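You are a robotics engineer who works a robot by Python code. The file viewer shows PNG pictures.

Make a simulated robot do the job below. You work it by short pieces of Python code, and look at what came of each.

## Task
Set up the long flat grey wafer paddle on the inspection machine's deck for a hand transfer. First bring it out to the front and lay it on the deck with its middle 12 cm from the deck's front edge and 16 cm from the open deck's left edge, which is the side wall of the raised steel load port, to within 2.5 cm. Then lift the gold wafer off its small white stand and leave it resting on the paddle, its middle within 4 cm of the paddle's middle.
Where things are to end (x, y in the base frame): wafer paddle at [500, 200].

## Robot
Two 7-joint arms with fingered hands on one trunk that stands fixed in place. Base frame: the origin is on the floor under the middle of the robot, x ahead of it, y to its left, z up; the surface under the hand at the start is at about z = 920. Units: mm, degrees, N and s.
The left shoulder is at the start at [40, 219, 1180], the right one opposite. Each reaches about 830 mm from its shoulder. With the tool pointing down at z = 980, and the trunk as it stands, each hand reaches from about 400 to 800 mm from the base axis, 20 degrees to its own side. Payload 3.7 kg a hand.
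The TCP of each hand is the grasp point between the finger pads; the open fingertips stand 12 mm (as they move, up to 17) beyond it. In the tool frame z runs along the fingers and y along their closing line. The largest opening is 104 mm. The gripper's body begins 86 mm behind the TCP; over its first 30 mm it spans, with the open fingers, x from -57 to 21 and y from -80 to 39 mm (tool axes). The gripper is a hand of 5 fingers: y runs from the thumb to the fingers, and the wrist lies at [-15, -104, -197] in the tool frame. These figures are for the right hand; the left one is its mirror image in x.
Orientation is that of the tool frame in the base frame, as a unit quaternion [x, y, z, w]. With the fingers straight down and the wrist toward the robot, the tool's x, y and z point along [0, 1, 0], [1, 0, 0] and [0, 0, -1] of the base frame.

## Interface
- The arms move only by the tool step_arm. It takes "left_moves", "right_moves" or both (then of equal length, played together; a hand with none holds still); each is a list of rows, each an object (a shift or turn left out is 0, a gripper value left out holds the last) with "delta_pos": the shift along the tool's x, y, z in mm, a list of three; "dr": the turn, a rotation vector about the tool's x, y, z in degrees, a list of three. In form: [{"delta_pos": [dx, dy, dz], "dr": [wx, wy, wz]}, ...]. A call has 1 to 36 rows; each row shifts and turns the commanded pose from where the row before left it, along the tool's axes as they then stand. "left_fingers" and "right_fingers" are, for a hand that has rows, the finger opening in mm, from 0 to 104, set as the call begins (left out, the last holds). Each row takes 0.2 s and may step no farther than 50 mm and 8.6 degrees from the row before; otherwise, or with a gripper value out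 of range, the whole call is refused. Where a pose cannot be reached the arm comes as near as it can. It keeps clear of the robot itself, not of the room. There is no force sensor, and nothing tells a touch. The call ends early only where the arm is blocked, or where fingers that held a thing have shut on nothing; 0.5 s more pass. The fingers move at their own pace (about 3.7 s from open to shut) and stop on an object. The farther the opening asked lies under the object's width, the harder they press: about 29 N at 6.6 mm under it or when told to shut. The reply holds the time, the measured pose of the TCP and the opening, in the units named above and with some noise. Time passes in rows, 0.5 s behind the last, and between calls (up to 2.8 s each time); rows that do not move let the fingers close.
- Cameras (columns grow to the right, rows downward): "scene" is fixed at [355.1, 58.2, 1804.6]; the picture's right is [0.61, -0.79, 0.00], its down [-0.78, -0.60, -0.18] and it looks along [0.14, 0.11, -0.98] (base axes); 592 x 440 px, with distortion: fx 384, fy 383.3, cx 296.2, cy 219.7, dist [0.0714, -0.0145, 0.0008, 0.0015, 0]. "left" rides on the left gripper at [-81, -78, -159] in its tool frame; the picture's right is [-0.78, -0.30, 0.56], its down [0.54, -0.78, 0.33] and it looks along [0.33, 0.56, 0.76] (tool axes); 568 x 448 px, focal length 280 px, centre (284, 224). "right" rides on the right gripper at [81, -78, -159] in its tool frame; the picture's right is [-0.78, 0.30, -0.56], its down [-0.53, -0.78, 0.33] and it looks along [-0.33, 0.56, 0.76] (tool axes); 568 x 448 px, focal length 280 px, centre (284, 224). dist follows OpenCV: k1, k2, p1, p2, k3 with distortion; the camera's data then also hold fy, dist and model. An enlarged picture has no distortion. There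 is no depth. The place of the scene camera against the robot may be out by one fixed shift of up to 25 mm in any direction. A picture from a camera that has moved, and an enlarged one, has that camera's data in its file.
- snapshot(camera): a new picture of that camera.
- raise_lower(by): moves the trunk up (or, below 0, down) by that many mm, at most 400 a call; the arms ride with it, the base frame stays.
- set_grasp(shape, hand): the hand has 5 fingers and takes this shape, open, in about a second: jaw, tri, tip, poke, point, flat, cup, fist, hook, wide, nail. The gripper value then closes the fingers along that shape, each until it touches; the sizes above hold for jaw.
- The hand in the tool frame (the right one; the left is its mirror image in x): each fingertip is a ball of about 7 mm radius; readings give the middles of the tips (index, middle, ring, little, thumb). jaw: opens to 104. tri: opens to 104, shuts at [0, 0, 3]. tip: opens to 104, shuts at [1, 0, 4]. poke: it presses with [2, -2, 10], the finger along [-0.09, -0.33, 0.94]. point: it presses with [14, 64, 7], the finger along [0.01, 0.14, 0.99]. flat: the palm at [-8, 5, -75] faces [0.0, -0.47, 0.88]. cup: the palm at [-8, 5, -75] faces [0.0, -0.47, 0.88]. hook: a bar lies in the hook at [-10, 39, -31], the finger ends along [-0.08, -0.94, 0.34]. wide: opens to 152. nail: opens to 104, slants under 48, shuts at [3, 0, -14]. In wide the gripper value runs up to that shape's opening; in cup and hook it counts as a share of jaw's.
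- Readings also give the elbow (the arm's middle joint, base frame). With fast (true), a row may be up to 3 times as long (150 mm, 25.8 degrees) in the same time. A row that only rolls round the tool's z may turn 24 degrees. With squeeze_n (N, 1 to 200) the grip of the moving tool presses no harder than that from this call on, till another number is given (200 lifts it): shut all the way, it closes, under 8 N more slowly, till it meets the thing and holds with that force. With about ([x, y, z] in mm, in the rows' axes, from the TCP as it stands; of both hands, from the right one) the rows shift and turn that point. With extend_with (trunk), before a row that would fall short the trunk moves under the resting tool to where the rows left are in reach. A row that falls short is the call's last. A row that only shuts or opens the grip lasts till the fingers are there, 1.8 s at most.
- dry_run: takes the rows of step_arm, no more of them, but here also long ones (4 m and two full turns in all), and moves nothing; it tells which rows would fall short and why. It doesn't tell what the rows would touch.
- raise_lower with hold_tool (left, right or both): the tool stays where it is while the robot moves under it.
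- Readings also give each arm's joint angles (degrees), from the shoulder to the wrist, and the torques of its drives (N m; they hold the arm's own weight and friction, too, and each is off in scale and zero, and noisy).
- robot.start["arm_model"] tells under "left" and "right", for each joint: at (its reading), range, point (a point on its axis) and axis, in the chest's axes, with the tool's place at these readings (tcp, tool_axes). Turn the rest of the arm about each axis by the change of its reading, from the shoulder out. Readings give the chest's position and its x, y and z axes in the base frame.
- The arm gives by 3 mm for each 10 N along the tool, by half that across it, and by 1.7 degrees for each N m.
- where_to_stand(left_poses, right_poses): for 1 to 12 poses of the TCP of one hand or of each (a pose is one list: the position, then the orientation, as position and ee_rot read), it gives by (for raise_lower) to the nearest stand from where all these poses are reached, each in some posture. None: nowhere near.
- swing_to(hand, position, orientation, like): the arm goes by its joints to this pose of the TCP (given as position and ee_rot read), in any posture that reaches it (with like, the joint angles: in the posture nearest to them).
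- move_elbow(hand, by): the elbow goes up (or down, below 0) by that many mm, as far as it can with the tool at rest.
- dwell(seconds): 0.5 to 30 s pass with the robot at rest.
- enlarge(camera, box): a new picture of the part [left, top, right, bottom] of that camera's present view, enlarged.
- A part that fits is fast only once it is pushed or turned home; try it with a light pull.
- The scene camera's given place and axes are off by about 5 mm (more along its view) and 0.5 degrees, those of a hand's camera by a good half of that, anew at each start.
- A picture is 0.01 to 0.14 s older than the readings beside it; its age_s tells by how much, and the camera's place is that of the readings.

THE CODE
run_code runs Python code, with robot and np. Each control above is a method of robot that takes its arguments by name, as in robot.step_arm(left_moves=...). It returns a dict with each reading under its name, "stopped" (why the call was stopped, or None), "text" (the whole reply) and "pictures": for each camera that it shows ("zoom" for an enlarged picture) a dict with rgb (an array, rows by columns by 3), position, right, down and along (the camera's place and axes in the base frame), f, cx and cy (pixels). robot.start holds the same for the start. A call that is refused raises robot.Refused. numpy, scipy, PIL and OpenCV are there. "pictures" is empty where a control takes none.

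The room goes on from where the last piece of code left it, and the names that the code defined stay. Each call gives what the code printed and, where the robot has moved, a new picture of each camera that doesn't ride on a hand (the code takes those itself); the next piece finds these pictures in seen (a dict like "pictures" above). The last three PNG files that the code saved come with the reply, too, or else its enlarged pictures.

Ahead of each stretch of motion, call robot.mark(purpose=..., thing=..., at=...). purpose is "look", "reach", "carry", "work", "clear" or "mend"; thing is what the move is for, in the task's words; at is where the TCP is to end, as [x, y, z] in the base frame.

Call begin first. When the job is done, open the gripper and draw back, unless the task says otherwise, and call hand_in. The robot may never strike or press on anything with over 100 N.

Request:
begin()

```text
The code runs in /workdir/runs/start0.
t: 0.0
left_position: [361.7, 292.9, 1168.8]
left_ee_rot: [0.706, 0.708, 0.0, 0.001]
left_finger_gap: 103.4
left_shape: jaw
left_fingertips: [[-5.5, 58.1, 2.6], [10.7, 59.3, 4.3], [27.6, 60.6, 0.0], [42.7, 56.9, -18.9], [0.2, -59.5, 2.6]]
left_joint angles: [3.0, 112.4, 29.7, 129.3, 100.6, -73.6, 49.7]
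left_joint torques: [4.45, 9.39, 3.84, -4.76, -0.73, 0.38, 0.09]
left_elbow: [52.5, 508.8, 1311.9]
right_position: [515.3, -95.9, 1199.1]
right_ee_rot: [0.707, 0.707, -0.001, 0.0]
right_finger_gap: 103.7
right_shape: jaw
right_fingertips: [[5.8, 57.4, 2.4], [-11.0, 58.8, 4.5], [-28.1, 59.2, 0.1], [-42.5, 56.2, -19.0], [0.1, -59.0, 2.1]]
right_joint angles: [120.4, 31.3, -89.8, 95.3, -96.0, 87.3, -115.9]
right_joint torques: [13.13, -0.34, 6.48, -1.11, -0.8, -0.18, -0.04]
right_elbow: [280.1, -366.7, 1320.1]
trunk travel left (down, up): [-417.0, 54.0]
chest position: [0.5, 0.9, 1179.7]
chest axes: [[1.0, -0.0002, -0.0015], [0.0002, 1.0, -0.001], [0.0015, 0.001, 1.0]]
at 0 s; pictures: scene
```

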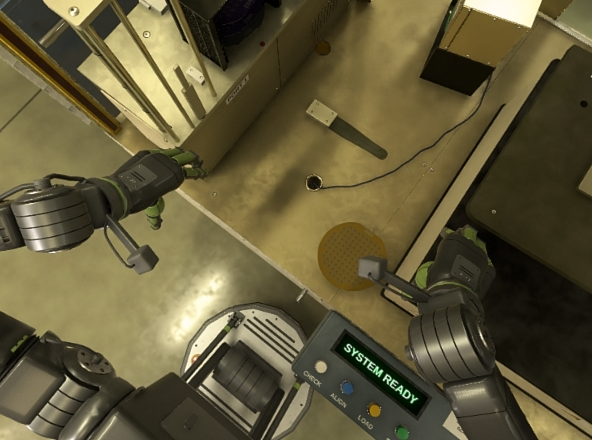

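```python
from PIL import Image
import cv2, json
print(robot.start.keys())
p=robot.start['pictures']['scene']
print({k:v for k,v in p.items() if k!='rgb'})
print(json.dumps(robot.start['arm_model']))
def save(p,name,s=1):
    im=Image.fromarray(p['rgb'])
    if s!=1: im=im.resize((int(im.width*s),int(im.height*s)),Image.LANCZOS)
    im.save(name)
save(p,'scene0.png',2.5)
L0=robot.snapshot(camera='left')['pictures']['left']; R0=robot.snapshot(camera='right')['pictures']['right']
save(L0,'l0.png',2); save(R0,'r0.png',2)
print({k:v for k,v in L0.items() if k!='rgb'})
```

```text
dict_keys(['stopped', 'text', 't', 'left_position', 'left_ee_rot', 'left_finger_gap', 'left_shape', 'left_fingertips', 'left_joint angles', 'left_joint torques', 'left_elbow', 'right_position', 'right_ee_rot', 'right_finger_gap', 'right_shape', 'right_fingertips', 'right_joint angles', 'right_joint torques', 'right_elbow', 'trunk travel left (down, up)', 'chest position', 'chest axes', 'pictures', 'arm_model'])
{'position': array([ 355.1,   58.2, 1804.6]), 'right': array([ 0.609 , -0.7932,  0.    ]), 'down': array([-0.7803, -0.5991, -0.1793]), 'along': array([ 0.1422,  0.1092, -0.9838]), 'f': 384.0, 'cx': 296.2, 'cy': 219.7, 'fy': 383.3, 'dist': array([ 0.0714, -0.0145,  0.0008,  0.0015,  0.    ]), 'model': 'radial', 'age_s': 0.032}
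{"left": {"at": [3.0, 112.4, 29.66, 129.25, 100.6, -73.57, 49.73], "range": [[-66.0, 170.0], [-23.0, 147.0], [-147.0, 147.0], [2.0, 144.0], [-164.0, 164.0], [-115.0, 115.0], [-172.0, 172.0]], "point": [[38.3, 149.5, 0.8], [38.3, 218.0, 0.9], [36.3, 305.9, 37.1], [48.6, 507.3, 131.9], [121.4, 450.8, 158.1], [254.0, 305.2, 187.7], [287.1, 305.2, 143.8]], "axis": [[0.0, -1.0, -0.001], [0.9985, -0.0001, 0.0539], [0.0205, -0.9242, -0.3814], [0.5373, 0.3319, -0.7753], [-0.6658, 0.7312, -0.1485], [-0.6076, -0.6469, -0.4608], [-0.6036, -0.0009, 0.7973]], "slides": [false, false, false, false, false, false, false], "tcp": [358.9, 290.4, -9.4], "tool_axes": [[-0.0011, 1.0, 0.0003], [1.0, 0.0011, 0.0023], [0.0023, 0.0003, -1.0]]}, "right": {"at": [120.38, 31.31, -89.83, 95.29, -95.96, 87.27, -115.88], "range": [[-66.0, 170.0], [-23.0, 147.0], [-147.0, 147.0], [2.0, 144.0], [-164.0, 164.0], [-115.0, 115.0], [-172.0, 172.0]], "point": [[38.3, -151.8, 0.5], [38.3, -220.3, 0.4], [108.4, -269.8, 41.6], [280.8, -368.2, 143.0], [331.6, -292.8, 173.3], [406.6, -113.9, 218.3], [439.7, -113.9, 174.4]], "axis": [[0.0, -1.0, -0.001], [0.507, 0.0009, -0.8619], [0.7364, -0.5201, 0.4327], [-0.5084, -0.0034, 0.8611], [0.3766, 0.8984, 0.2259], [-0.7175, 0.4371, -0.5424], [0.6033, 0.0006, -0.7975]], "slides": [false, false, false, false, false, false, false], "tcp": [511.4, -98.8, 21.2], "tool_axes": [[0.0002, 1.0, 0.0009], [1.0, -0.0002, 0.0018], [0.0018, 0.0009, -1.0]]}}
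{'position': array([ 282.3,  211.8, 1327. ]), 'right': array([-0.2949, -0.777 , -0.5561]), 'down': array([-0.7776,  0.5334, -0.3329]), 'along': array([ 0.5553,  0.3342, -0.7616]), 'f': 279.9, 'cx': 284.0, 'cy': 224.0, 'age_s': 0.035}
at 0 s; pictures: scene0.png, l0.png, r0.png
```

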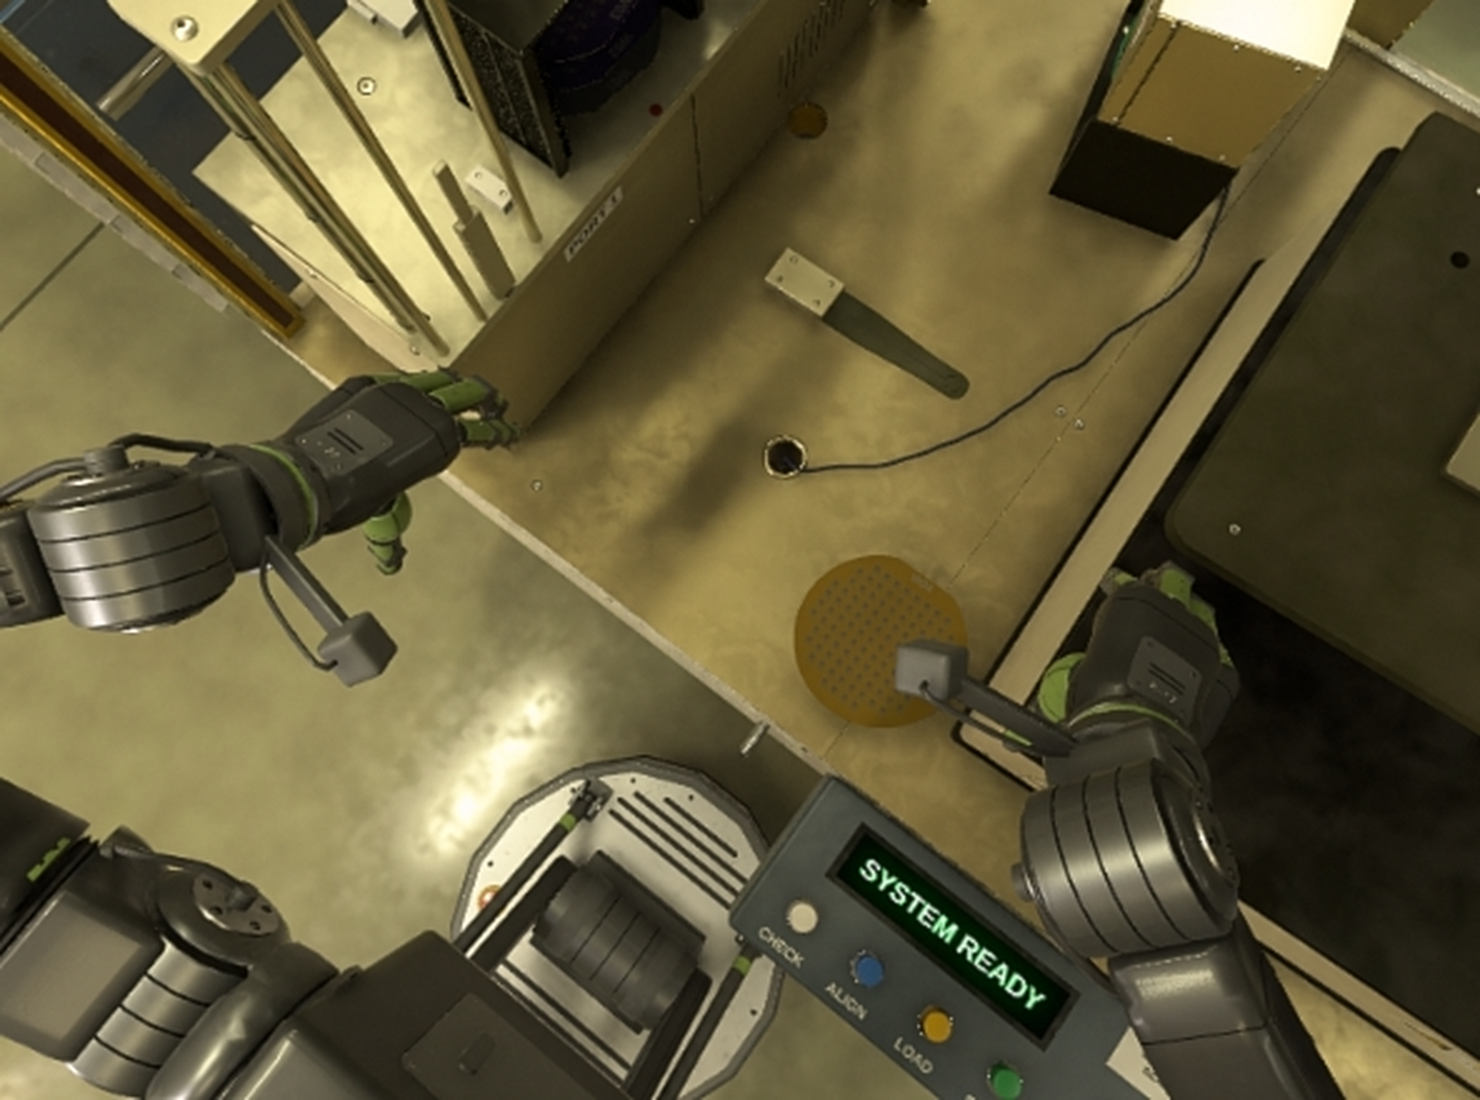

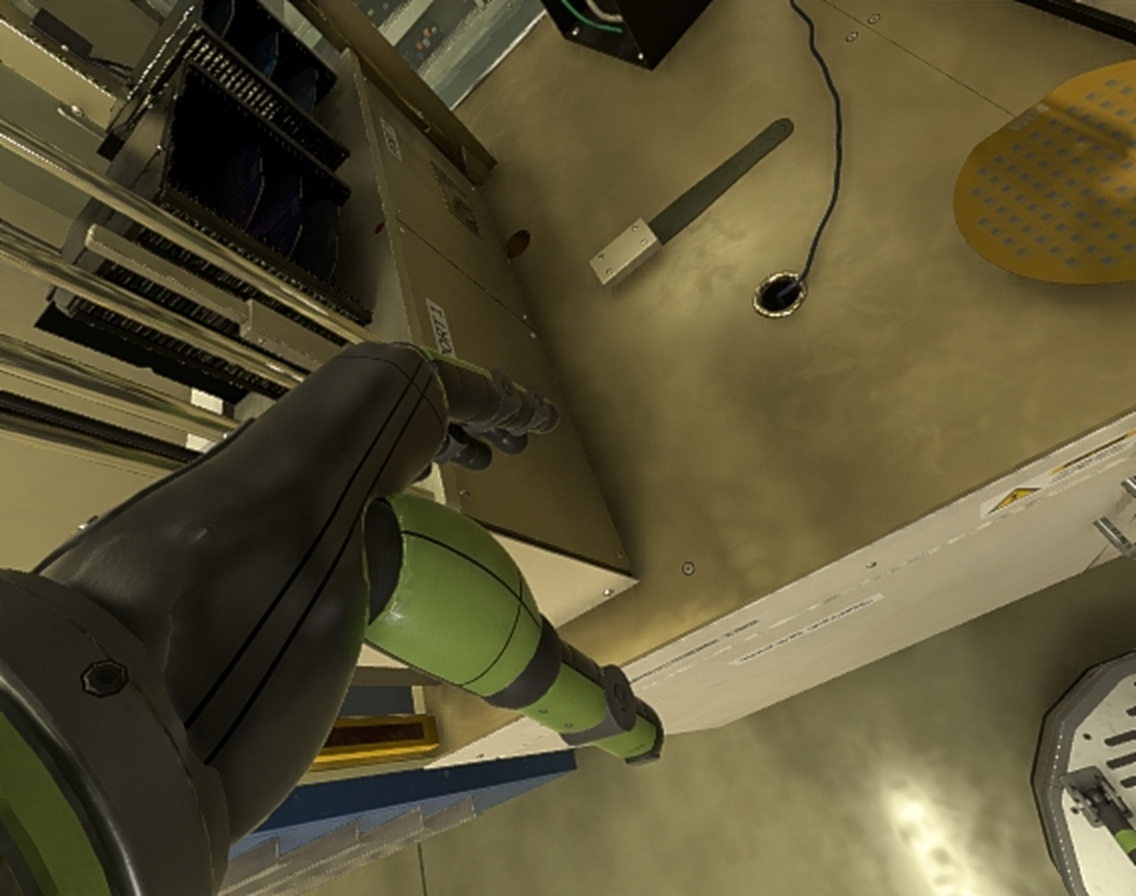

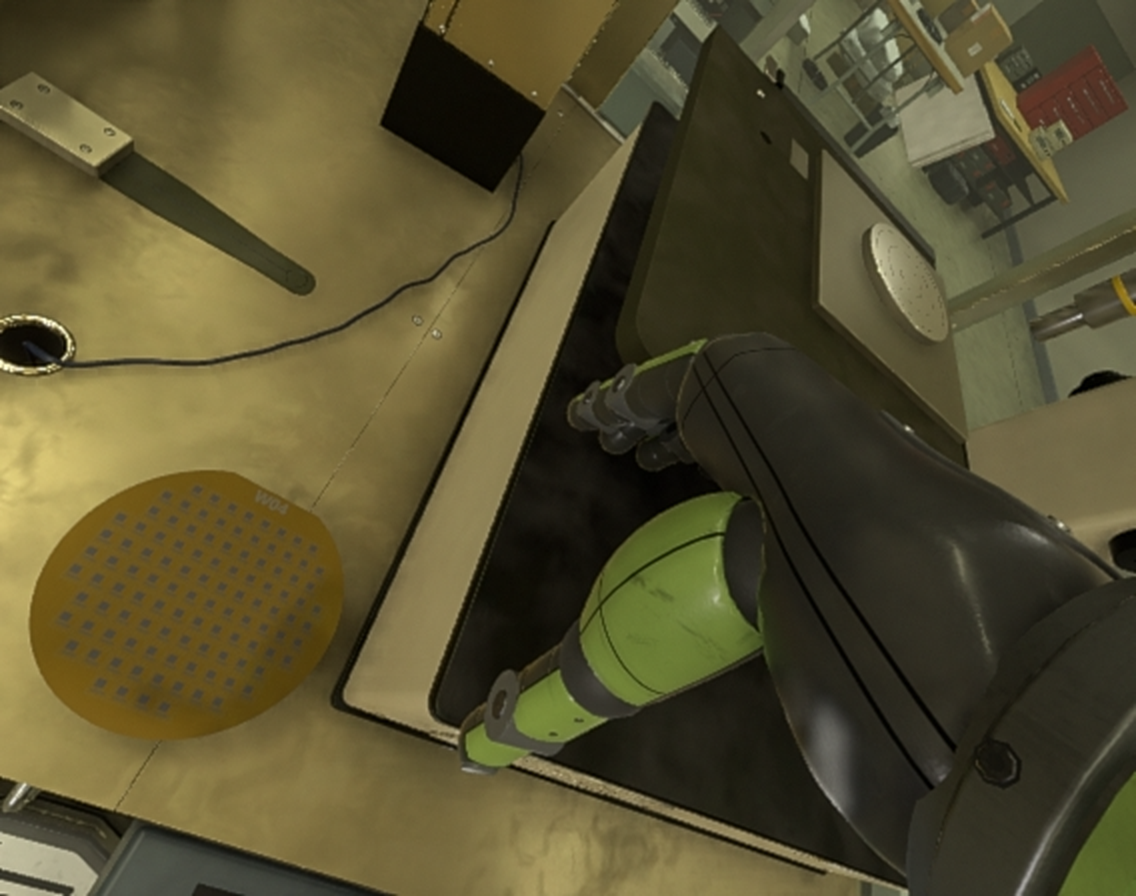

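```python
S0=robot.start['pictures']['scene']
def ray(p,u,v):
    x=(u-p['cx'])/p['f']; y=(v-p['cy'])/p.get('fy',p['f'])
    if 'dist' in p and p['dist'] is not None:
        K=np.array([[p['f'],0,p['cx']],[0,p.get('fy',p['f']),p['cy']],[0,0,1]])
        x,y=cv2.undistortPoints(np.array([[[u,v]]],float),K,np.array(p['dist']))[0,0]
    d=np.array(p['right'])*x+np.array(p['down'])*y+np.array(p['along'])
    return np.array(p['position'],float), d/np.linalg.norm(d)
def onz(p,u,v,z):
    o,d=ray(p,u,v); return o+d*(z-o[2])/d[2]
def tri(*obs):
    A=np.zeros((3,3));b=np.zeros(3);rs=[]
    for p,u,v in obs:
        o,d=ray(p,u,v);M=np.eye(3)-np.outer(d,d);A+=M;b+=M@o;rs.append((o,M))
    X=np.linalg.solve(A,b)
    return X.round(1),[round(float(np.linalg.norm(M@(X-o))),1) for o,M in rs]
def proj(p,X):
    d=np.array(X,float)-p['position']; x=d@p['right']/(d@p['along']); y=d@p['down']/(d@p['along'])
    if 'dist' in p and p['dist'] is not None:
        k1,k2,p1,p2,k3=p['dist']; r2=x*x+y*y; s=1+k1*r2+k2*r2*r2
        x,y=x*s+2*p1*x*y+p2*(r2+2*x*x), y*s+p1*(r2+2*y*y)+2*p2*x*y
    return np.array([p['cx']+p['f']*x,p['cy']+p.get('fy',p['f'])*y])
def zoom(cam,box,name=None):
    r=robot.enlarge(camera=cam,box=box)['pictures']; p=r['zoom']
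    if name: save(p,name)
    return p
Zs=zoom('scene',[295,85,400,175],'a.png')
Zl=zoom('left',[285,45,410,155],'b.png')
Zr=zoom('right',[0,25,170,160],'c.png')
for z in (Zs,Zl,Zr): print(z['rgb'].shape,{k:v for k,v in z.items() if k!='rgb'})
```

```text
(444, 592, 3) {'position': array([ 355.1,   58.2, 1804.6]), 'right': array([ 0.609 , -0.7932,  0.    ]), 'down': array([-0.7803, -0.5991, -0.1793]), 'along': array([ 0.1422,  0.1092, -0.9838]), 'f': 1907.1, 'cx': 43.1, 'cy': 665.1, 'age_s': 0.032}
(448, 568, 3) {'position': array([ 282.3,  211.8, 1327. ]), 'right': array([-0.2949, -0.777 , -0.5561]), 'down': array([-0.7776,  0.5334, -0.3329]), 'along': array([ 0.5553,  0.3342, -0.7616]), 'f': 1139.9, 'cx': 25.4, 'cy': 729.0, 'age_s': 0.035}
(448, 568, 3) {'position': array([ 435.5,  -15.6, 1359. ]), 'right': array([ 0.2961, -0.7753,  0.5579]), 'down': array([-0.7773, -0.5351, -0.331 ]), 'along': array([ 0.5552, -0.3356, -0.761 ]), 'f': 928.8, 'cx': 942.5, 'cy': 660.4, 'age_s': 0.036}
at 0 s; pictures: a.png, b.png, c.png
```

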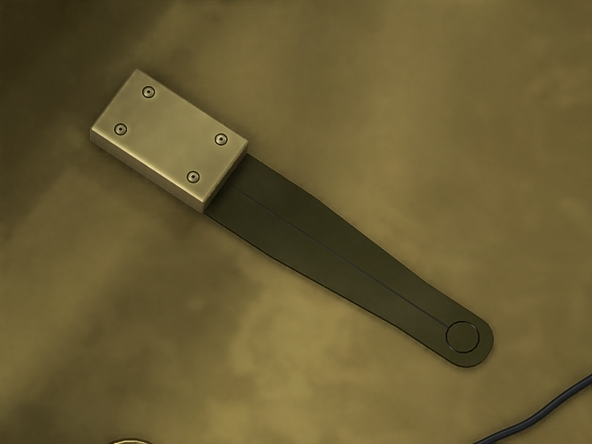

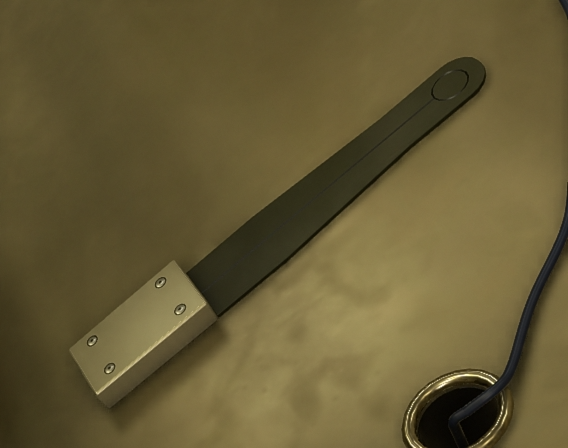

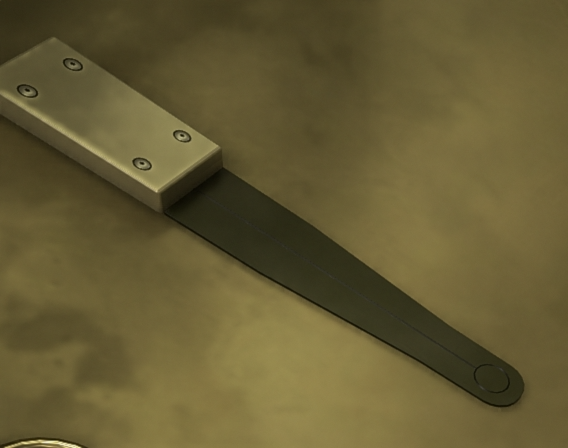

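```python
pts={'A':((148,92),(92,341),(72,64)),'B':((120,129),(109,369),(27,91)),'C':((221,139),(160,283),(182,136)),'D':((193,177),(180,309),(141,164)),'ring':((462.5,336.5),(450,85),(491,377)),
'topNR':((202,204),(217,313),(159,193)),'topFR':((248,141),(174,260),(221,148)),'topFL':((138,69),(69,350),(54,38))}
for k,(s,l,r) in pts.items():
    print(k,tri((Zl,*l),(Zr,*r)),tri((Zs,*s),(Zl,*l),(Zr,*r)), onz(Zs,*s,tri((Zl,*l),(Zr,*r))[0][2]).round(1))
Ws=zoom('scene',[300,205,410,305],'a.png')
Wl=zoom('left',[440,20,568,155],'b.png')
Wr=zoom('right',[0,220,200,390],'c.png')
```

```text
A (array([740.7, 273. , 938.2]), [0.1, 0.1]) (array([739.6, 277.8, 938.3]), [9.4, 4.9, 4.7]) [737.3 287.  938.2]
B (array([717.1, 272.4, 937.6]), [0.3, 0.3]) (array([716.1, 277.3, 937.5]), [9.3, 4.9, 4.7]) [713.7 286.4 937.6]
C (array([743.2, 230.6, 937.3]), [0.2, 0.2]) (array([741.2, 235. , 938.3]), [9.3, 4.5, 5.0]) [739.6 244.3 937.3]
D (array([718.1, 229.2, 938.3]), [0.3, 0.3]) (array([716.7, 233.8, 938.9]), [9.3, 4.6, 4.9]) [715.1 243.1 938.3]
ring (array([737.6,  79.7, 925.2]), [0.0, 0.0]) (array([732.8,  84.4, 929.9]), [8.7, 3.1, 5.9]) [734.   93.3 925.2]
topNR (array([712.3, 218.1, 931.1]), [3.0, 3.0]) (array([711. , 223. , 931.7]), [9.8, 6.7, 4.8]) [709.5 232.8 931.1]
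topFR (array([750.6, 219.2, 936.6]), [0.3, 0.3]) (array([748.5, 223.8, 937.8]), [9.5, 4.5, 5.3]) [747.1 233.4 936.6]
topFL (array([747.6, 285.4, 937. ]), [0.3, 0.3]) (array([746.8, 290. , 936.8]), [8.7, 4.6, 4.3]) [744.5 298.5 937. ]
at 0 s; pictures: a.png, b.png, c.png
```

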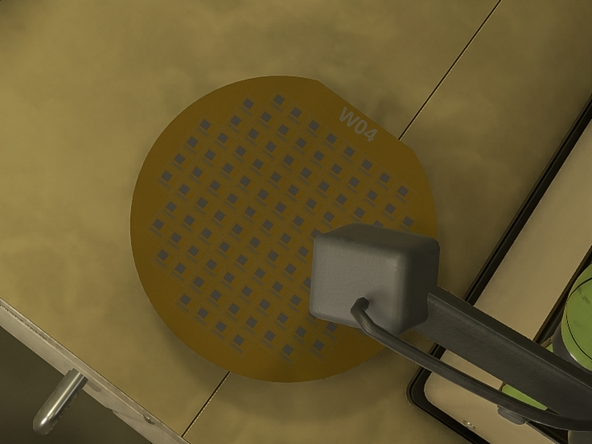

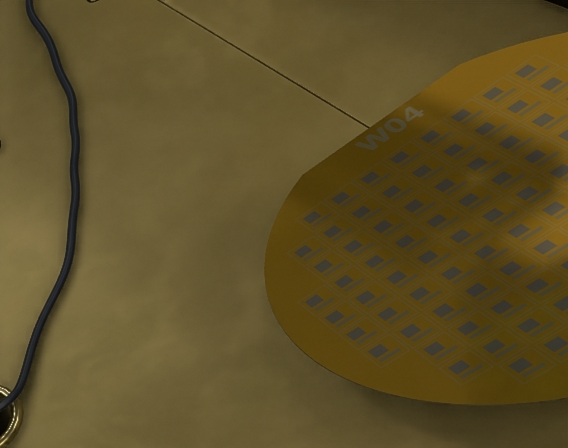

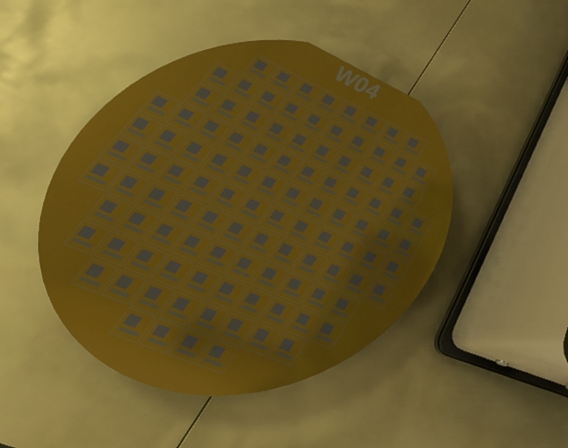

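```python
pts={'f1':((318,80),(303,174),(309,42)),'f2':((415,150),(459,65),(422,101)),'d1':((279,100),(312,217),(260,65))}
for k,(s,l,r) in pts.items():
    print(k,tri((Wl,*l),(Wr,*r)), onz(Ws,*s,tri((Wl,*l),(Wr,*r))[0][2]).round(1))
def circ(P):
    P=np.array(P)[:,:2];A=np.c_[2*P,np.ones(len(P))];b=(P**2).sum(1);c=np.linalg.lstsq(A,b,rcond=None)[0];r=np.sqrt(c[2]+c[0]**2+c[1]**2);return c[:2].round(1),round(r,1),(np.linalg.norm(P-c[:2],axis=1)-r).round(1)
zw=tri((Wl,312,217),(Wr,260,65))[0][2]
print(circ([onz(Wr,*q,zw) for q in [(38,243),(215,395),(453,200),(275,40),(309,42),(422,101)]]))
print(circ([onz(Ws,*q,zw) for q in [(130,225),(285,382),(280,76),(318,80),(415,150)]]))
# deck screws
print('screw1',tri((L0,874/2,18/2),(R0,436/2,334/2)),tri((L0,852/2,37/2),(R0,418/2,320/2)))
print('hole',tri((L0,779/2,294/2),(R0,30/2,344/2)))
for n,q in {'portcorner':(638,581),'portwall2':(540,340),'screw':(688,568),'edge1':(1130,410),'edge2':(640,658),'edge3':(880,538),'ring l':(752,300),'ring r':(806,288),'ring near':(776,317),'ring far':(782,271)}.items():
    print(n,onz(L0,q[0]/2,q[1]/2,920).round(1))
for n,q in {'tray corner':(335,703),'tray far':(550,225),'edge':(115,812),'edge2':(0,778)}.items():
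    print(n,onz(R0,q[0]/2,q[1]/2,920).round(1))
```

```text
f1 (array([558.5,  21.5, 967.7]), [1.0, 1.0]) [555.4  35.4 967.7]
f2 (array([559.9, -36.8, 965.5]), [1.2, 1.2]) [556.7 -23.3 965.5]
d1 (array([538.5,  31.8, 968.2]), [1.1, 1.1]) [535.4  44.9 968.2]
(array([488.2,  -8.1]), np.float64(75.2), array([ 0.2, -0.1, -0.2, -0.3, -0.1,  0.5]))
(array([486.3,   6. ]), np.float64(75.1), array([ 0.3, -0.3, -0.4, -0.1,  0.4]))
screw1 (array([777. , -38.4, 922.1]), [0.7, 0.7]) (array([779.7, -18.4, 919.7]), [0.2, 0.2])
hole (array([581.6, 163.4, 925.8]), [0.8, 0.8])
portcorner [431.5 374.5 920. ]
portwall2 [720. 376. 920.]
screw [421.4 332.3 920. ]
edge1 [380.2  60.6 920. ]
edge2 [378.2 396.3 920. ]
edge3 [378.5 207.1 920. ]
ring l [597.9 182.2 920. ]
ring r [576.3 144.8 920. ]
ring near [569.2 175.5 920. ]
ring far [604.8 150.2 920. ]
tray corner [ 465.4 -114.1  920. ]
tray far [1015.8  -81.8  920. ]
edge [377.1 -32.9 920. ]
edge2 [376.8  23.5 920. ]
at 0 s; pictures: none, as the robot has not moved
```

```python
Gl=zoom('left',[360,120,425,172],'a.png')
Pl=zoom('left',[205,200,365,330],'b.png')
Ps=zoom('scene',[40,0,300,195],'c.png')
```

```text
at 0 s; pictures: a.png, b.png, c.png
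```

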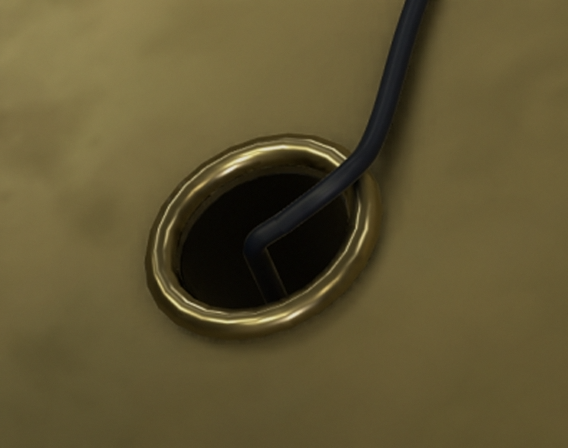

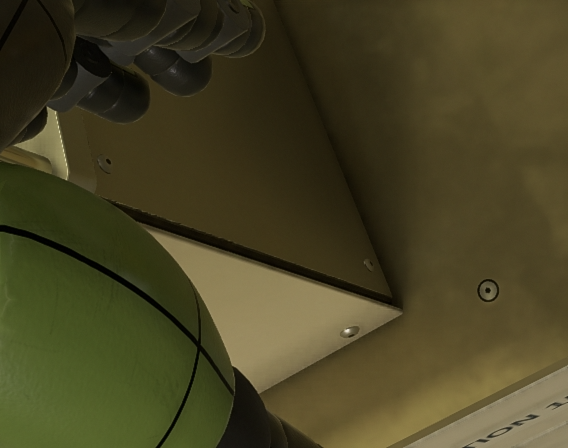

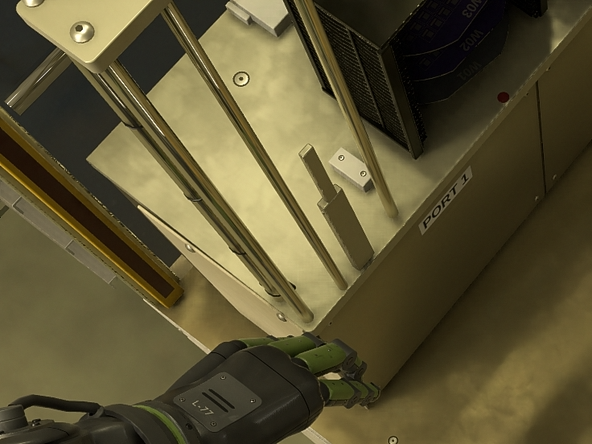

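```python
SH=np.array([3.3,-13.9,0])
def fix(p):
    q=dict(p);q['position']=np.array(p['position'])+SH;return q
S=fix(S0);Psf=fix(Ps)
print('corner base',onz(Pl,403,313,920), onz(Pl,300,70,920))
print('screw',tri((Pl,488,290),(Psf,393,440)))
print('wall base scene',onz(Psf,385,385,920),onz(Psf,545,195,920))
print('red dot',tri((L0,380/2,228/2),(Psf,503,97)))
print('label',tri((L0,427/2,298/2),(Psf,470,164)))
# top corner on the vertical over the base corner
o,d=ray(Psf,312,333)
for z in (1060,1080,1100,1120,1140): print(z,onz(Psf,312,333,z).round(0), onz(Psf,304,318,z).round(0),onz(Psf,342,286,z).round(0),onz(Psf,391,213,z).round(0))
for z in (1300,1350,1400,1450): print(z,onz(Psf,83,32,z).round(0),onz(Psf,92,66,z).round(0),onz(Psf,165,0,z).round(0))
from scipy.spatial.transform import Rotation as Rot
AM=robot.start['arm_model']
def fk(hand,q,st):
    m=AM[hand];P=np.array(m['point'],float);A=np.array(m['axis'],float);t=np.array(m['tcp'],float);T=np.array(m['tool_axes'],float)
    for i in range(7):
        R=Rot.from_rotvec(A[i]/np.linalg.norm(A[i])*np.radians(q[i]-m['at'][i]));c=P[i].copy()
        P[i+1:]=R.apply(P[i+1:]-c)+c if i<6 else P[i+1:]
        if i<6: A[i+1:]=R.apply(A[i+1:])
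        t=R.apply(t-c)+c;T=R.apply(T)
    C=np.array(st['chest axes']);c=np.array(st['chest position'])
    return P@C+c,t@C+c,T@C
print(fk('left',robot.start['left_joint angles'],robot.start))
# paddle outline
for n,q in {'tip':(492,355),'FL':(138,69),'NL':(91,129),'NR':(202,204),'FR':(248,141)}.items():
    print(n,onz(fix(Zs),*q,924 if n=='tip' else 937).round(1))
print(onz(Zr,523,397,924),onz(Zl,482,62,924))
Bz=zoom('right',[30,55,90,105],'a.png')
```

```text
corner base [430.62092032 373.83975201 920.        ] [578.70765301 376.81916734 920.        ]
screw (array([418. , 329.8, 929.3]), [0.3, 0.3])
wall base scene [458.70520846 377.17641704 920.        ] [727.66995126 376.89239315 920.        ]
red dot (array([ 683.1,  373.8, 1141.9]), [1.0, 1.0])
label (array([ 634.7,  375.7, 1103.4]), [1.1, 1.1])
1060 [ 440.  406. 1060.] [ 447.  421. 1060.] [ 490.  414. 1060.] [ 571.  424. 1060.]
1080 [ 438.  396. 1080.] [ 444.  411. 1080.] [ 487.  404. 1080.] [ 565.  414. 1080.]
1100 [ 436.  387. 1100.] [ 442.  400. 1100.] [ 483.  394. 1100.] [ 559.  403. 1100.]
1120 [ 434.  377. 1120.] [ 440.  390. 1120.] [ 479.  384. 1120.] [ 553.  393. 1120.]
1140 [ 432.  367. 1140.] [ 437.  380. 1140.] [ 476.  374. 1140.] [ 548.  383. 1140.]
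1300 [ 479.  537. 1300.] [ 464.  516. 1300.] [ 528.  511. 1300.]
1350 [ 467.  488. 1350.] [ 454.  469. 1350.] [ 511.  465. 1350.]
1400 [ 455.  439. 1400.] [ 443.  422. 1400.] [ 494.  419. 1400.]
1450 [ 443.  390. 1450.] [ 433.  376. 1450.] [ 477.  372. 1450.]
(array([[  38.8311    ,  150.39314   , 1180.29305   ],
       [  38.84495   ,  218.89324   , 1180.32455   ],
       [  36.91683   ,  306.82984   , 1216.43965   ],
       [  49.39178135,  508.31756149, 1311.03063181],
       [ 122.1571448 ,  451.74794653, 1337.17664916],
       [ 254.62451613,  306.01179454, 1366.70041214],
       [ 287.65942451,  305.97325722, 1322.75132003]]), array([ 359.21269294,  291.09661649, 1169.4430481 ]), array([[ 2.20864211e-04,  1.00000106e+00,  4.17729511e-04],
       [ 1.00000404e+00, -2.19015796e-04,  8.17201201e-04],
       [ 8.17821818e-04,  4.14720416e-04, -1.00000389e+00]]))
tip [738.8  62.7 924. ]
FL [747.8 284.6 937. ]
NL [708.7 283.8 937. ]
NR [710.4 217.7 937. ]
FR [750.2 219.4 937. ]
[739.30052871  63.11668552 924.        ] [737.67794876  64.21489149 924.        ]
at 0 s; pictures: a.png
```

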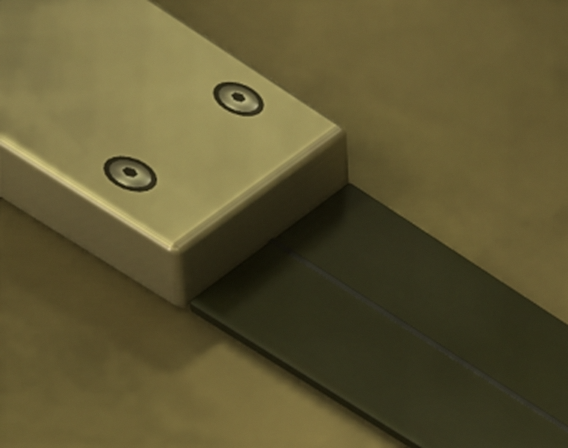

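```python
from scipy.interpolate import CubicSpline, PchipInterpolator
from scipy.spatial.transform import Slerp
RD=Rot.from_matrix(np.array([[0,1,0],[1,0,0],[0,0,-1]]).T)
def yaw(a): return Rot.from_euler('z',a,degrees=True)*RD
cmd={h:(np.array(robot.start[h+'_position'],float),Rot.from_quat(robot.start[h+'_ee_rot'])) for h in('left','right')}
def rows_from(p0,R0,poses):
    rows=[];p,R=p0,R0
    for q,Q in poses:
        rows.append({'delta_pos':R.inv().apply(q-p).tolist(),'dr':np.degrees((R.inv()*Q).as_rotvec()).tolist()});p,R=q,Q
    return rows
def bez(ctrl,n=400):
    from math import comb
    C=np.array(ctrl,float);k=len(C)-1;t=np.linspace(0,1,n)[:,None]
    return sum(comb(k,i)*t**i*(1-t)**(k-i)*C[i] for i in range(k+1))
def plan(hand,ctrl,R1=None,n=12,rot=(0,1),start=None):
    p0,R0=start or cmd[hand];R1=R0 if R1 is None else R1
    B=bez([p0]+list(ctrl));s=np.r_[0,np.cumsum(np.linalg.norm(np.diff(B,axis=0),axis=1))]
    sl=Slerp([0,1],Rot.concatenate([R0,R1]));poses=[]
    for i in range(1,n+1):
        u=0.5-0.5*np.cos(np.pi*i/n)
        q=np.array([np.interp(u*s[-1],s,B[:,j]) for j in range(3)])
        poses.append((q,sl(float(np.clip((u-rot[0])/(rot[1]-rot[0]),0,1)))))
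    return poses,rows_from(p0,R0,poses)
last=robot.start
def show(r,hand):
    print('stopped',r['stopped'],'t',r['t'])
    for k in('position','ee_rot','finger_gap','fingertips','joint angles','joint torques','elbow'): print(k,r[hand+'_'+k])
    print('chest',r['chest position'])
def go(hand,pr,fingers=None,**kw):
    global last
    poses,rows=pr
    a={hand+'_moves':rows}
    if fingers is not None: a[hand+'_fingers']=fingers
    r=robot.step_arm(**a,**kw);cmd[hand]=poses[-1];last=r;show(r,hand)
    if r['stopped']: print(r['text'])
    return r
pr=plan('left',[(450,215,1165),(725,237,1120),(730,237,985)],yaw(2.7),n=16)
for q,Q in pr[0]: print(q.round(0))
print(max(np.linalg.norm(r['delta_pos']) for r in pr[1]))
pr2=plan('left',[(730,237,938)],n=3,start=pr[0][-1])
d=robot.dry_run(left_moves=pr[1]+pr2[1]);print(d)
```

```text
[ 365.  290. 1169.]
[ 375.  283. 1168.]
[ 393.  272. 1166.]
[ 419.  262. 1163.]
[ 452.  252. 1158.]
[ 489.  245. 1151.]
[ 530.  239. 1141.]
[ 572.  236. 1128.]
[ 613.  234. 1112.]
[ 651.  234. 1092.]
[ 683.  235. 1070.]
[ 707.  236. 1046.]
[ 721.  236. 1022.]
[ 728.  237. 1002.]
[730. 237. 989.]
[730. 237. 985.]
44.055990195935614
{'stopped': None, 'text': 'left hand would fall short: row 11, 12, 13, 14, 16, 18 (row 11: joint 1, 2 at its end (1 is at the shoulder); short by 24.0 mm and 0.0 degrees; another posture of the arm reaches the last pose; with extend_with the robot looks for a place from which the rows are in reach)\nleft fingertips at the last pose, as now bent (base frame): [[787.0, 232.0, 935.0], [787.0, 249.0, 934.0], [788.0, 266.0, 938.0], [784.0, 281.0, 957.0], [670.0, 232.0, 936.0]]', 'left hand would fall short': 'row 11, 12, 13, 14, 16, 18 (row 11: joint 1, 2 at its end (1 is at the shoulder); short by 24.0 mm and 0.0 degrees; another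 posture of the arm reaches the last pose; with extend_with the robot looks for a place from which the rows are in reach)', 'left fingertips at the last pose, as now bent (base frame)': [[787.0, 232.0, 935.0], [787.0, 249.0, 934.0], [788.0, 266.0, 938.0], [784.0, 281.0, 957.0], [670.0, 232.0, 936.0]], 'pictures': {}}
at 0 s; pictures: scene
```

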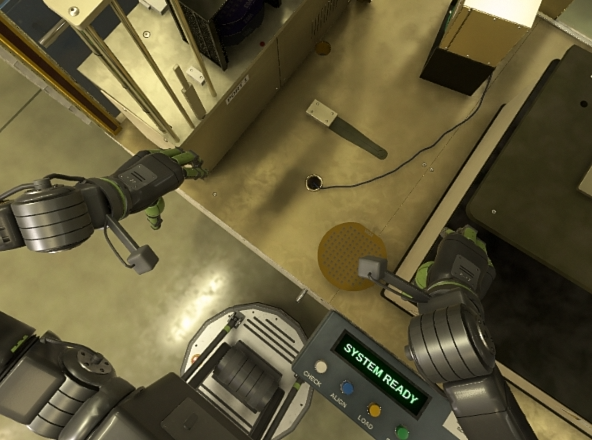

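```python
from scipy.optimize import least_squares
def ik(hand,p,R,q0,st,elbow_z=None,w=0.02):
    rg=np.array(AM[hand]['range'],float)
    def f(q):
        P,t,T=fk(hand,q,st)
        e=np.degrees((Rot.from_matrix(T.T)*R.inv()).as_rotvec())
        out=np.r_[t-p,3*e,w*(q-q0)]
        if elbow_z is not None: out=np.r_[out,0.2*(P[3,2]-elbow_z)]
        return out
    s=least_squares(f,np.clip(q0,rg[:,0]+1,rg[:,1]-1),bounds=(rg[:,0],rg[:,1]))
    return s.x,np.linalg.norm(s.fun[:6])
st=robot.start
for tgt in [(730,237,985),(730,237,938),(500,270,938),(560,235,1080)]:
  for ez in (1100,1150,1200):
    q,e=ik('left',np.array(tgt,float),yaw(2.7),np.array([80,30,90,50,100,-70,90.]),st,ez)
    print(tgt,ez,q.round(0),round(e,1),fk('left',q,st)[0][3].round(0))
for ctrl in ([(400,240,1020),(650,237,1020),(730,237,985)],[(380,230,1000),(500,237,1000),(730,237,985)],[(500,250,1080),(730,237,985)]):
    pr=plan('left',ctrl,yaw(2.7),n=18);pr2=plan('left',[(730,237,938)],n=3,start=pr[0][-1])
    print(robot.dry_run(left_moves=pr[1]+pr2[1])['text'])
```

```text
(730, 237, 985) 1100 [ 72.  -5.  24.  40. 160.  73. 171.] 0.3 [ 346.  198. 1102.]
(730, 237, 985) 1150 [ 83. -15.  68.  40. 123.  63. 158.] 0.0 [ 348.  154. 1151.]
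(730, 237, 985) 1200 [ 95. -16. 103.  40.  94.  51. 154.] 0.0 [ 348.  150. 1200.]
(730, 237, 938) 1100 [ 73. -11.  47.  39. 142.  64. 163.] 0.1 [ 343.  172. 1101.]
(730, 237, 938) 1150 [ 84. -16.  86.  39. 111.  53. 154.] 0.0 [ 348.  151. 1150.]
(730, 237, 938) 1200 [ 96. -13. 123.  39.  78.  41. 153.] 0.1 [ 351.  163. 1200.]
(500, 270, 938) 1100 [122. -23. 143. 113. 123.  45.  77.] 13.5 [ 298.  106. 1325.]
(500, 270, 938) 1150 [123. -23. 144. 113. 123.  43.  76.] 10.3 [ 295.  106. 1330.]
(500, 270, 938) 1200 [124. -23. 145. 114. 124.  42.  75.] 7.4 [ 293.  105. 1334.]
(560, 235, 1080) 1100 [ 97. -15. 147.   2. 164. -94.  24.] 171.7 [ 347.  146. 1201.]
(560, 235, 1080) 1150 [110. -23. 147.  37. 164. -70.  32.] 172.8 [ 323.  105. 1265.]
(560, 235, 1080) 1200 [110. -23. 147.  38. 164. -69.  32.] 172.7 [ 322.  105. 1267.]
left hand would fall short: row 14, 15, 16, 17, 19, 20, 21 (row 14: joint 1, 2 at its end (1 is at the shoulder); short by 28.0 mm and 0.0 degrees; another posture of the arm reaches the last pose; with extend_with the robot looks for a place from which the rows are in reach)
left fingertips at the last pose, as now bent (base frame): [[787.0, 232.0, 935.0], [787.0, 249.0, 934.0], [788.0, 266.0, 938.0], [784.0, 281.0, 957.0], [670.0, 233.0, 936.0]]
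left hand would fall short: row 14, 15, 16, 17, 19, 20, 21 (row 14: joint 1, 2 at its end (1 is at the shoulder); short by 27.0 mm and 0.0 degrees; another posture of the arm reaches the last pose; with extend_with the robot looks for a place from which the rows are in reach)
left fingertips at the last pose, as now bent (base frame): [[787.0, 232.0, 935.0], [787.0, 249.0, 934.0], [788.0, 266.0, 938.0], [784.0, 281.0, 957.0], [670.0, 233.0, 936.0]]
left hand would fall short: row 13, 14, 15, 16, 17, 19, 20, 21 (row 13: joint 1, 2 at its end (1 is at the shoulder); short by 4.0 mm and 0.0 degrees; another posture of the arm reaches the last pose; with extend_with the robot looks for a place from which the rows are in reach)
left fingertips at the last pose, as now bent (base frame): [[787.0, 232.0, 935.0], [787.0, 249.0, 934.0], [788.0, 266.0, 938.0], [784.0, 281.0, 957.0], [670.0, 233.0, 936.0]]
at 0 s; pictures: scene
```

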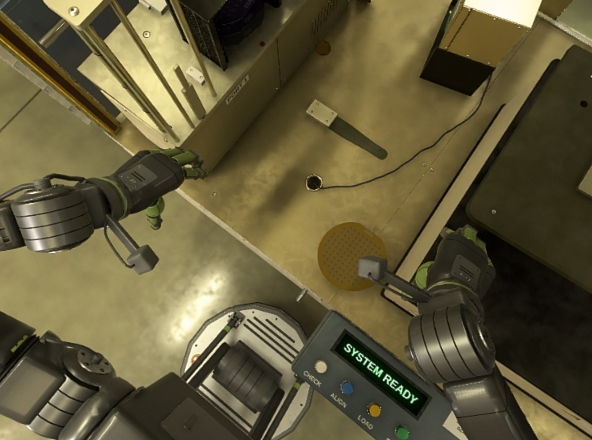

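```python
rng=np.random.default_rng(0)
def family(hand,p,R,st,N=40):
    rg=np.array(AM[hand]['range'],float);out=[]
    for i in range(N):
        q0=rng.uniform(rg[:,0],rg[:,1]);q,e=ik(hand,np.array(p,float),R,q0,st,w=0.003)
        if e<1: out.append((q,fk(hand,q,st)[0][3]))
    return sorted(out,key=lambda a:(np.sign(a[0][4]),a[1][2]))
import time;t=time.time()
for tgt in [(730,237,938),(500,270,938),(362,293,1169)]:
    print(tgt)
    for q,e in family('left',tgt,yaw(2),st,30): print('  ',q.round(0),e.round(0))
print(time.time()-t)
```

```text
(730, 237, 938)
   [ 67.   1.   6.  39.  -3. -69.  -3.] [ 339.  227. 1075.]
   [  69.   11.  -24.   39. -158.   67. -171.] [ 337.  270. 1083.]
   [  69.   12.  -26.   39. -156.   67. -171.] [ 337.  273. 1085.]
   [  79.   20.  -69.   39. -123.   58. -158.] [ 338.  312. 1129.]
   [  86.   22.  -91.   39. -106.   51. -155.] [ 340.  316. 1158.]
   [ 91. -15. 107.  39. -87. -46. -29.] [ 350.  156. 1180.]
   [  92.   20. -111.   39.  -89.   45. -154.] [ 343.  312. 1184.]
   [  93.   20. -112.   39.  -87.   44. -154.] [ 343.  311. 1186.]
   [  96.   18. -125.   39.  -75.   40. -155.] [ 344.  303. 1202.]
   [ 101.   -7.  147.   39. -130.  -34.  -22.] [ 352.  189. 1225.]
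   [ 67.   5.  -5.  39.   6. -69.   2.] [ 338.  243. 1075.]
   [ 68.   8. -16.  39.  15. -68.   6.] [ 337.  259. 1079.]
   [ 71.  15. -40.  39.  34. -65.  14.] [ 337.  289. 1096.]
   [ 73.  17. -46.  39.  40. -63.  16.] [ 337.  296. 1103.]
   [ 88. -16.  98.  39. 101.  49. 152.] [ 349.  153. 1168.]
   [ 95. -13. 122.  39.  79.  41. 152.] [ 351.  164. 1198.]
   [ 100.   15. -140.   39.  122.  -35.   22.] [ 346.  289. 1218.]
   [101.  -7. 147.  39.  50.  34. 158.] [ 352.  189. 1225.]
(500, 270, 938)
   [  30.   -1.   13.  114.   -1. -107.  -12.] [213. 217. 914.]
   [ 104.   62. -116.  114. -125.   56. -111.] [ 203.  489. 1213.]
   [ 122.   54. -141.  114. -124.   45. -101.] [ 214.  467. 1274.]
   [ 126.   50. -147.  114. -124.   41.  -98.] [ 219.  456. 1292.]
   [ 126.  -23.  147.  114.  -56.  -39. -106.] [ 287.  105. 1342.]
   [ 126.  -23.  147.  114.  -56.  -39. -106.] [ 287.  105. 1342.]
   [ 126.  -23.  147.  114.  -56.  -39. -106.] [ 287.  105. 1342.]
   [  28.   25.   -6.  114.   23. -101.   17.] [192. 353. 936.]
   [ 35. -17.  26. 114. 164. 104. 150.] [231. 135. 941.]
   [ 39. -23.  33. 114. 158. 102. 143.] [238. 105. 961.]
   [ 39. -23.  33. 114. 158. 102. 143.] [238. 105. 961.]
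   [ 39. -23.  33. 114. 158. 102. 143.] [238. 105. 961.]
   [ 30.  36. -15. 114.  31. -96.  28.] [187. 401. 966.]
   [ 63.  62. -65. 114.  49. -73.  55.] [ 190.  490. 1112.]
   [ 78.  64. -84. 114.  52. -67.  60.] [ 194.  494. 1149.]
   [ 87.  64. -95. 114.  53. -63.  63.] [ 196.  495. 1170.]
   [ 104.   62. -116.  114.   55.  -56.   69.] [ 203.  489. 1212.]
   [ 110.   60. -124.  114.   56.  -53.   71.] [ 206.  485. 1230.]
   [ 119.   56. -136.  114.   56.  -47.   76.] [ 212.  473. 1261.]
   [-49. 136.  24. 114.  55. -35.  89.] [ 226.  434. 1321.]
   [126. -23. 147. 114. 124.  39.  74.] [ 287.  105. 1342.]
   [126. -23. 147. 114. 124.  39.  74.] [ 287.  105. 1342.]
   [-44. 147.  13. 114.  49. -25. 105.] [ 239.  388. 1360.]
(362, 293, 1169)
   [  76.   65.  -26.  129.  -97.  115. -127.] [ 182.  502. 1163.]
   [  96.   74.  -51.  129.  -92.  103. -126.] [ 140.  519. 1204.]
   [ 119.   77.  -77.  129.  -89.   96. -126.] [ 118.  523. 1228.]
   [ 145.   76. -107.  129.  -87.   89. -126.] [  96.  523. 1254.]
   [ 153.   76. -115.  129.  -86.   87. -127.] [  90.  522. 1262.]
   [  15.  134.    7.  129.  -68.   52. -135.] [   3.  447. 1399.]
   [  15.  141.    2.  129.  -62.   45. -140.] [  -7.  419. 1423.]
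   [  76.   65.  -26.  129.   83. -115.   53.] [ 182.  502. 1163.]
   [-18. 106.  55. 129.  95. -84.  53.] [  81.  520. 1273.]
   [  2. 113.  31. 129. 100. -74.  52.] [  52.  507. 1313.]
   [ 14. 129.  10. 129. 109. -56.  47.] [  10.  462. 1383.]
   [ 15. 147.  -1. 129. 125. -39.  35.] [ -13.  392. 1442.]
   [ 15. 147.  -1. 129. 125. -39.  35.] [ -13.  392. 1442.]
21.54832172393799
at 0 s; pictures: none, as the robot has not moved
```

```python
q0=np.array(st['left_joint angles'])
def clear(q):
    P,t,T=fk('left',q,st)
    pts=[(P[1]+(P[3]-P[1])*u,55) for u in np.linspace(0,1,6)]+[(P[3]+(P[5]-P[3])*u,52) for u in np.linspace(0,1,10)]
    for x in(-24,58):
        for y in(-68,74):
            for z in(-129,-60,11): pts.append((t+np.array([x,y,z])@T,0))
    m=1e9
    for p,r in pts:
        d=np.hypot(max(430-p[0],0),max(375-p[1],0))-r;m=min(m,d)
    return m,t,P[3],T[2]
for tgt in [(730,237,990),(715,237,1020)]:
  for like in ([72,14,-35,40,30,-70,12],[68,0,5,40,0,-75,0],[79,20,-69,39,57,-58,22]):
    q1,e=ik('left',np.array(tgt,float),yaw(2.7),np.array(like,float),st)
    print(tgt,q1.round(0),e)
    for u in np.linspace(0,1,9):
        m,t,el,z=clear(q0+(q1-q0)*u);print('   ',round(m),t.round(0),el.round(0),z.round(2))
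```

```text
(730, 237, 990) [ 75.  14. -34.  40.  30. -71.  13.] 0.00040616368745766146
    26 [ 359.  291. 1169.] [  49.  508. 1311.] [ 0.  0. -1.]
    0 [ 411.  367. 1200.] [  44.  530. 1246.] [ 0.18 -0.15 -0.97]
    0 [ 454.  443. 1192.] [  60.  536. 1180.] [ 0.3  -0.25 -0.92]
    0 [ 498.  493. 1149.] [  95.  526. 1123.] [ 0.35 -0.32 -0.88]
    -12 [ 551.  501. 1088.] [ 145.  501. 1081.] [ 0.33 -0.37 -0.87]
    -52 [ 609.  467. 1030.] [ 203.  463. 1059.] [ 0.25 -0.38 -0.89]
    -52 [662. 399. 990.] [ 260.  412. 1059.] [ 0.14 -0.34 -0.93]
    -31 [704. 317. 976.] [ 309.  351. 1079.] [ 0.04 -0.22 -0.98]
    50 [730. 237. 990.] [ 343.  284. 1115.] [ 0. -0. -1.]
(730, 237, 990) [ 71.   2.   3.  40.  -2. -75.  -1.] 0.0008495345168995211
    26 [ 359.  291. 1169.] [  49.  508. 1311.] [ 0.  0. -1.]
    0 [ 417.  376. 1226.] [  45.  531. 1239.] [ 0.28 -0.09 -0.95]
    0 [ 455.  474. 1241.] [  63.  535. 1167.] [ 0.47 -0.13 -0.87]
    0 [ 490.  552. 1208.] [ 102.  521. 1104.] [ 0.54 -0.15 -0.83]
    0 [ 538.  584. 1140.] [ 156.  488. 1059.] [ 0.52 -0.18 -0.83]
    -47 [ 599.  559. 1064.] [ 216.  440. 1035.] [ 0.43 -0.23 -0.87]
    -52 [ 661.  479. 1007.] [ 273.  378. 1036.] [ 0.28 -0.25 -0.93]
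    -52 [708. 364. 982.] [ 319.  306. 1059.] [ 0.12 -0.18 -0.98]
    76 [730. 237. 990.] [ 346.  230. 1099.] [ 0. -0. -1.]
(730, 237, 990) [ 84.  21. -68.  40.  58. -63.  22.] 0.0007210313363308561
    26 [ 359.  291. 1169.] [  49.  508. 1311.] [ 0.  0. -1.]
    0 [ 406.  359. 1181.] [  42.  529. 1249.] [ 0.12 -0.2  -0.97]
    0 [ 449.  418. 1157.] [  58.  536. 1187.] [ 0.19 -0.35 -0.92]
    0 [ 497.  446. 1106.] [  93.  529. 1134.] [ 0.21 -0.46 -0.86]
    -37 [ 550.  436. 1046.] [ 143.  507. 1097.] [ 0.17 -0.52 -0.84]
    -52 [604. 392. 995.] [ 202.  473. 1081.] [ 0.09 -0.52 -0.85]
    -52 [652. 333. 964.] [ 259.  428. 1087.] [ 0.01 -0.43 -0.9 ]
    -31 [694. 277. 960.] [ 308.  374. 1113.] [-0.04 -0.26 -0.97]
    28 [730. 237. 990.] [ 341.  314. 1154.] [ 0. -0. -1.]
(715, 237, 1020) [ 75.  16. -34.  48.  31. -78.  15.] 0.003364923680456728
    26 [ 359.  291. 1169.] [  49.  508. 1311.] [ 0.  0. -1.]
    0 [ 407.  364. 1196.] [  44.  529. 1247.] [ 0.17 -0.13 -0.98]
    0 [ 446.  434. 1188.] [  59.  536. 1183.] [ 0.28 -0.22 -0.93]
    0 [ 488.  479. 1150.] [  92.  528. 1127.] [ 0.32 -0.29 -0.9 ]
    -3 [ 538.  487. 1097.] [ 141.  504. 1085.] [ 0.29 -0.34 -0.89]
    -52 [ 593.  456. 1047.] [ 197.  468. 1063.] [ 0.22 -0.36 -0.91]
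    -52 [ 646.  393. 1013.] [ 255.  419. 1061.] [ 0.13 -0.32 -0.94]
    -33 [ 687.  315. 1004.] [ 304.  362. 1080.] [ 0.04 -0.2  -0.98]
    42 [ 715.  237. 1020.] [ 340.  297. 1115.] [-0. -0. -1.]
(715, 237, 1020) [ 71.   2.   3.  48.  -2. -82.  -1.] 0.002831061981085646
    26 [ 359.  291. 1169.] [  49.  508. 1311.] [ 0.  0. -1.]
    0 [ 413.  373. 1221.] [  45.  531. 1239.] [ 0.27 -0.08 -0.96]
    0 [ 449.  464. 1234.] [  63.  535. 1166.] [ 0.44 -0.11 -0.89]
    0 [ 484.  535. 1203.] [ 102.  521. 1103.] [ 0.51 -0.14 -0.85]
    0 [ 530.  564. 1142.] [ 155.  488. 1057.] [ 0.49 -0.17 -0.86]
    -39 [ 588.  540. 1076.] [ 214.  439. 1033.] [ 0.4  -0.21 -0.89]
    -52 [ 647.  466. 1027.] [ 272.  377. 1033.] [ 0.26 -0.23 -0.94]
    -52 [ 693.  358. 1008.] [ 318.  306. 1055.] [ 0.11 -0.17 -0.98]
    76 [ 715.  237. 1020.] [ 344.  229. 1094.] [-0. -0. -1.]
(715, 237, 1020) [ 85.  25. -68.  48.  58. -68.  25.] 0.00398300171180312
    26 [ 359.  291. 1169.] [  49.  508. 1311.] [ 0.  0. -1.]
    0 [ 402.  356. 1180.] [  42.  529. 1251.] [ 0.11 -0.18 -0.98]
    0 [ 441.  410. 1158.] [  55.  536. 1192.] [ 0.17 -0.33 -0.93]
    0 [ 486.  436. 1114.] [  89.  530. 1141.] [ 0.19 -0.43 -0.88]
    -27 [ 537.  426. 1062.] [ 138.  511. 1105.] [ 0.15 -0.49 -0.86]
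    -52 [ 590.  386. 1018.] [ 195.  481. 1090.] [ 0.08 -0.49 -0.87]
    -52 [638. 331. 993.] [ 252.  439. 1096.] [ 0.   -0.41 -0.91]
    -38 [679. 277. 991.] [ 300.  389. 1122.] [-0.03 -0.25 -0.97]
    18 [ 715.  237. 1020.] [ 335.  333. 1163.] [-0. -0. -1.]
at 0 s; pictures: none, as the robot has not moved
```

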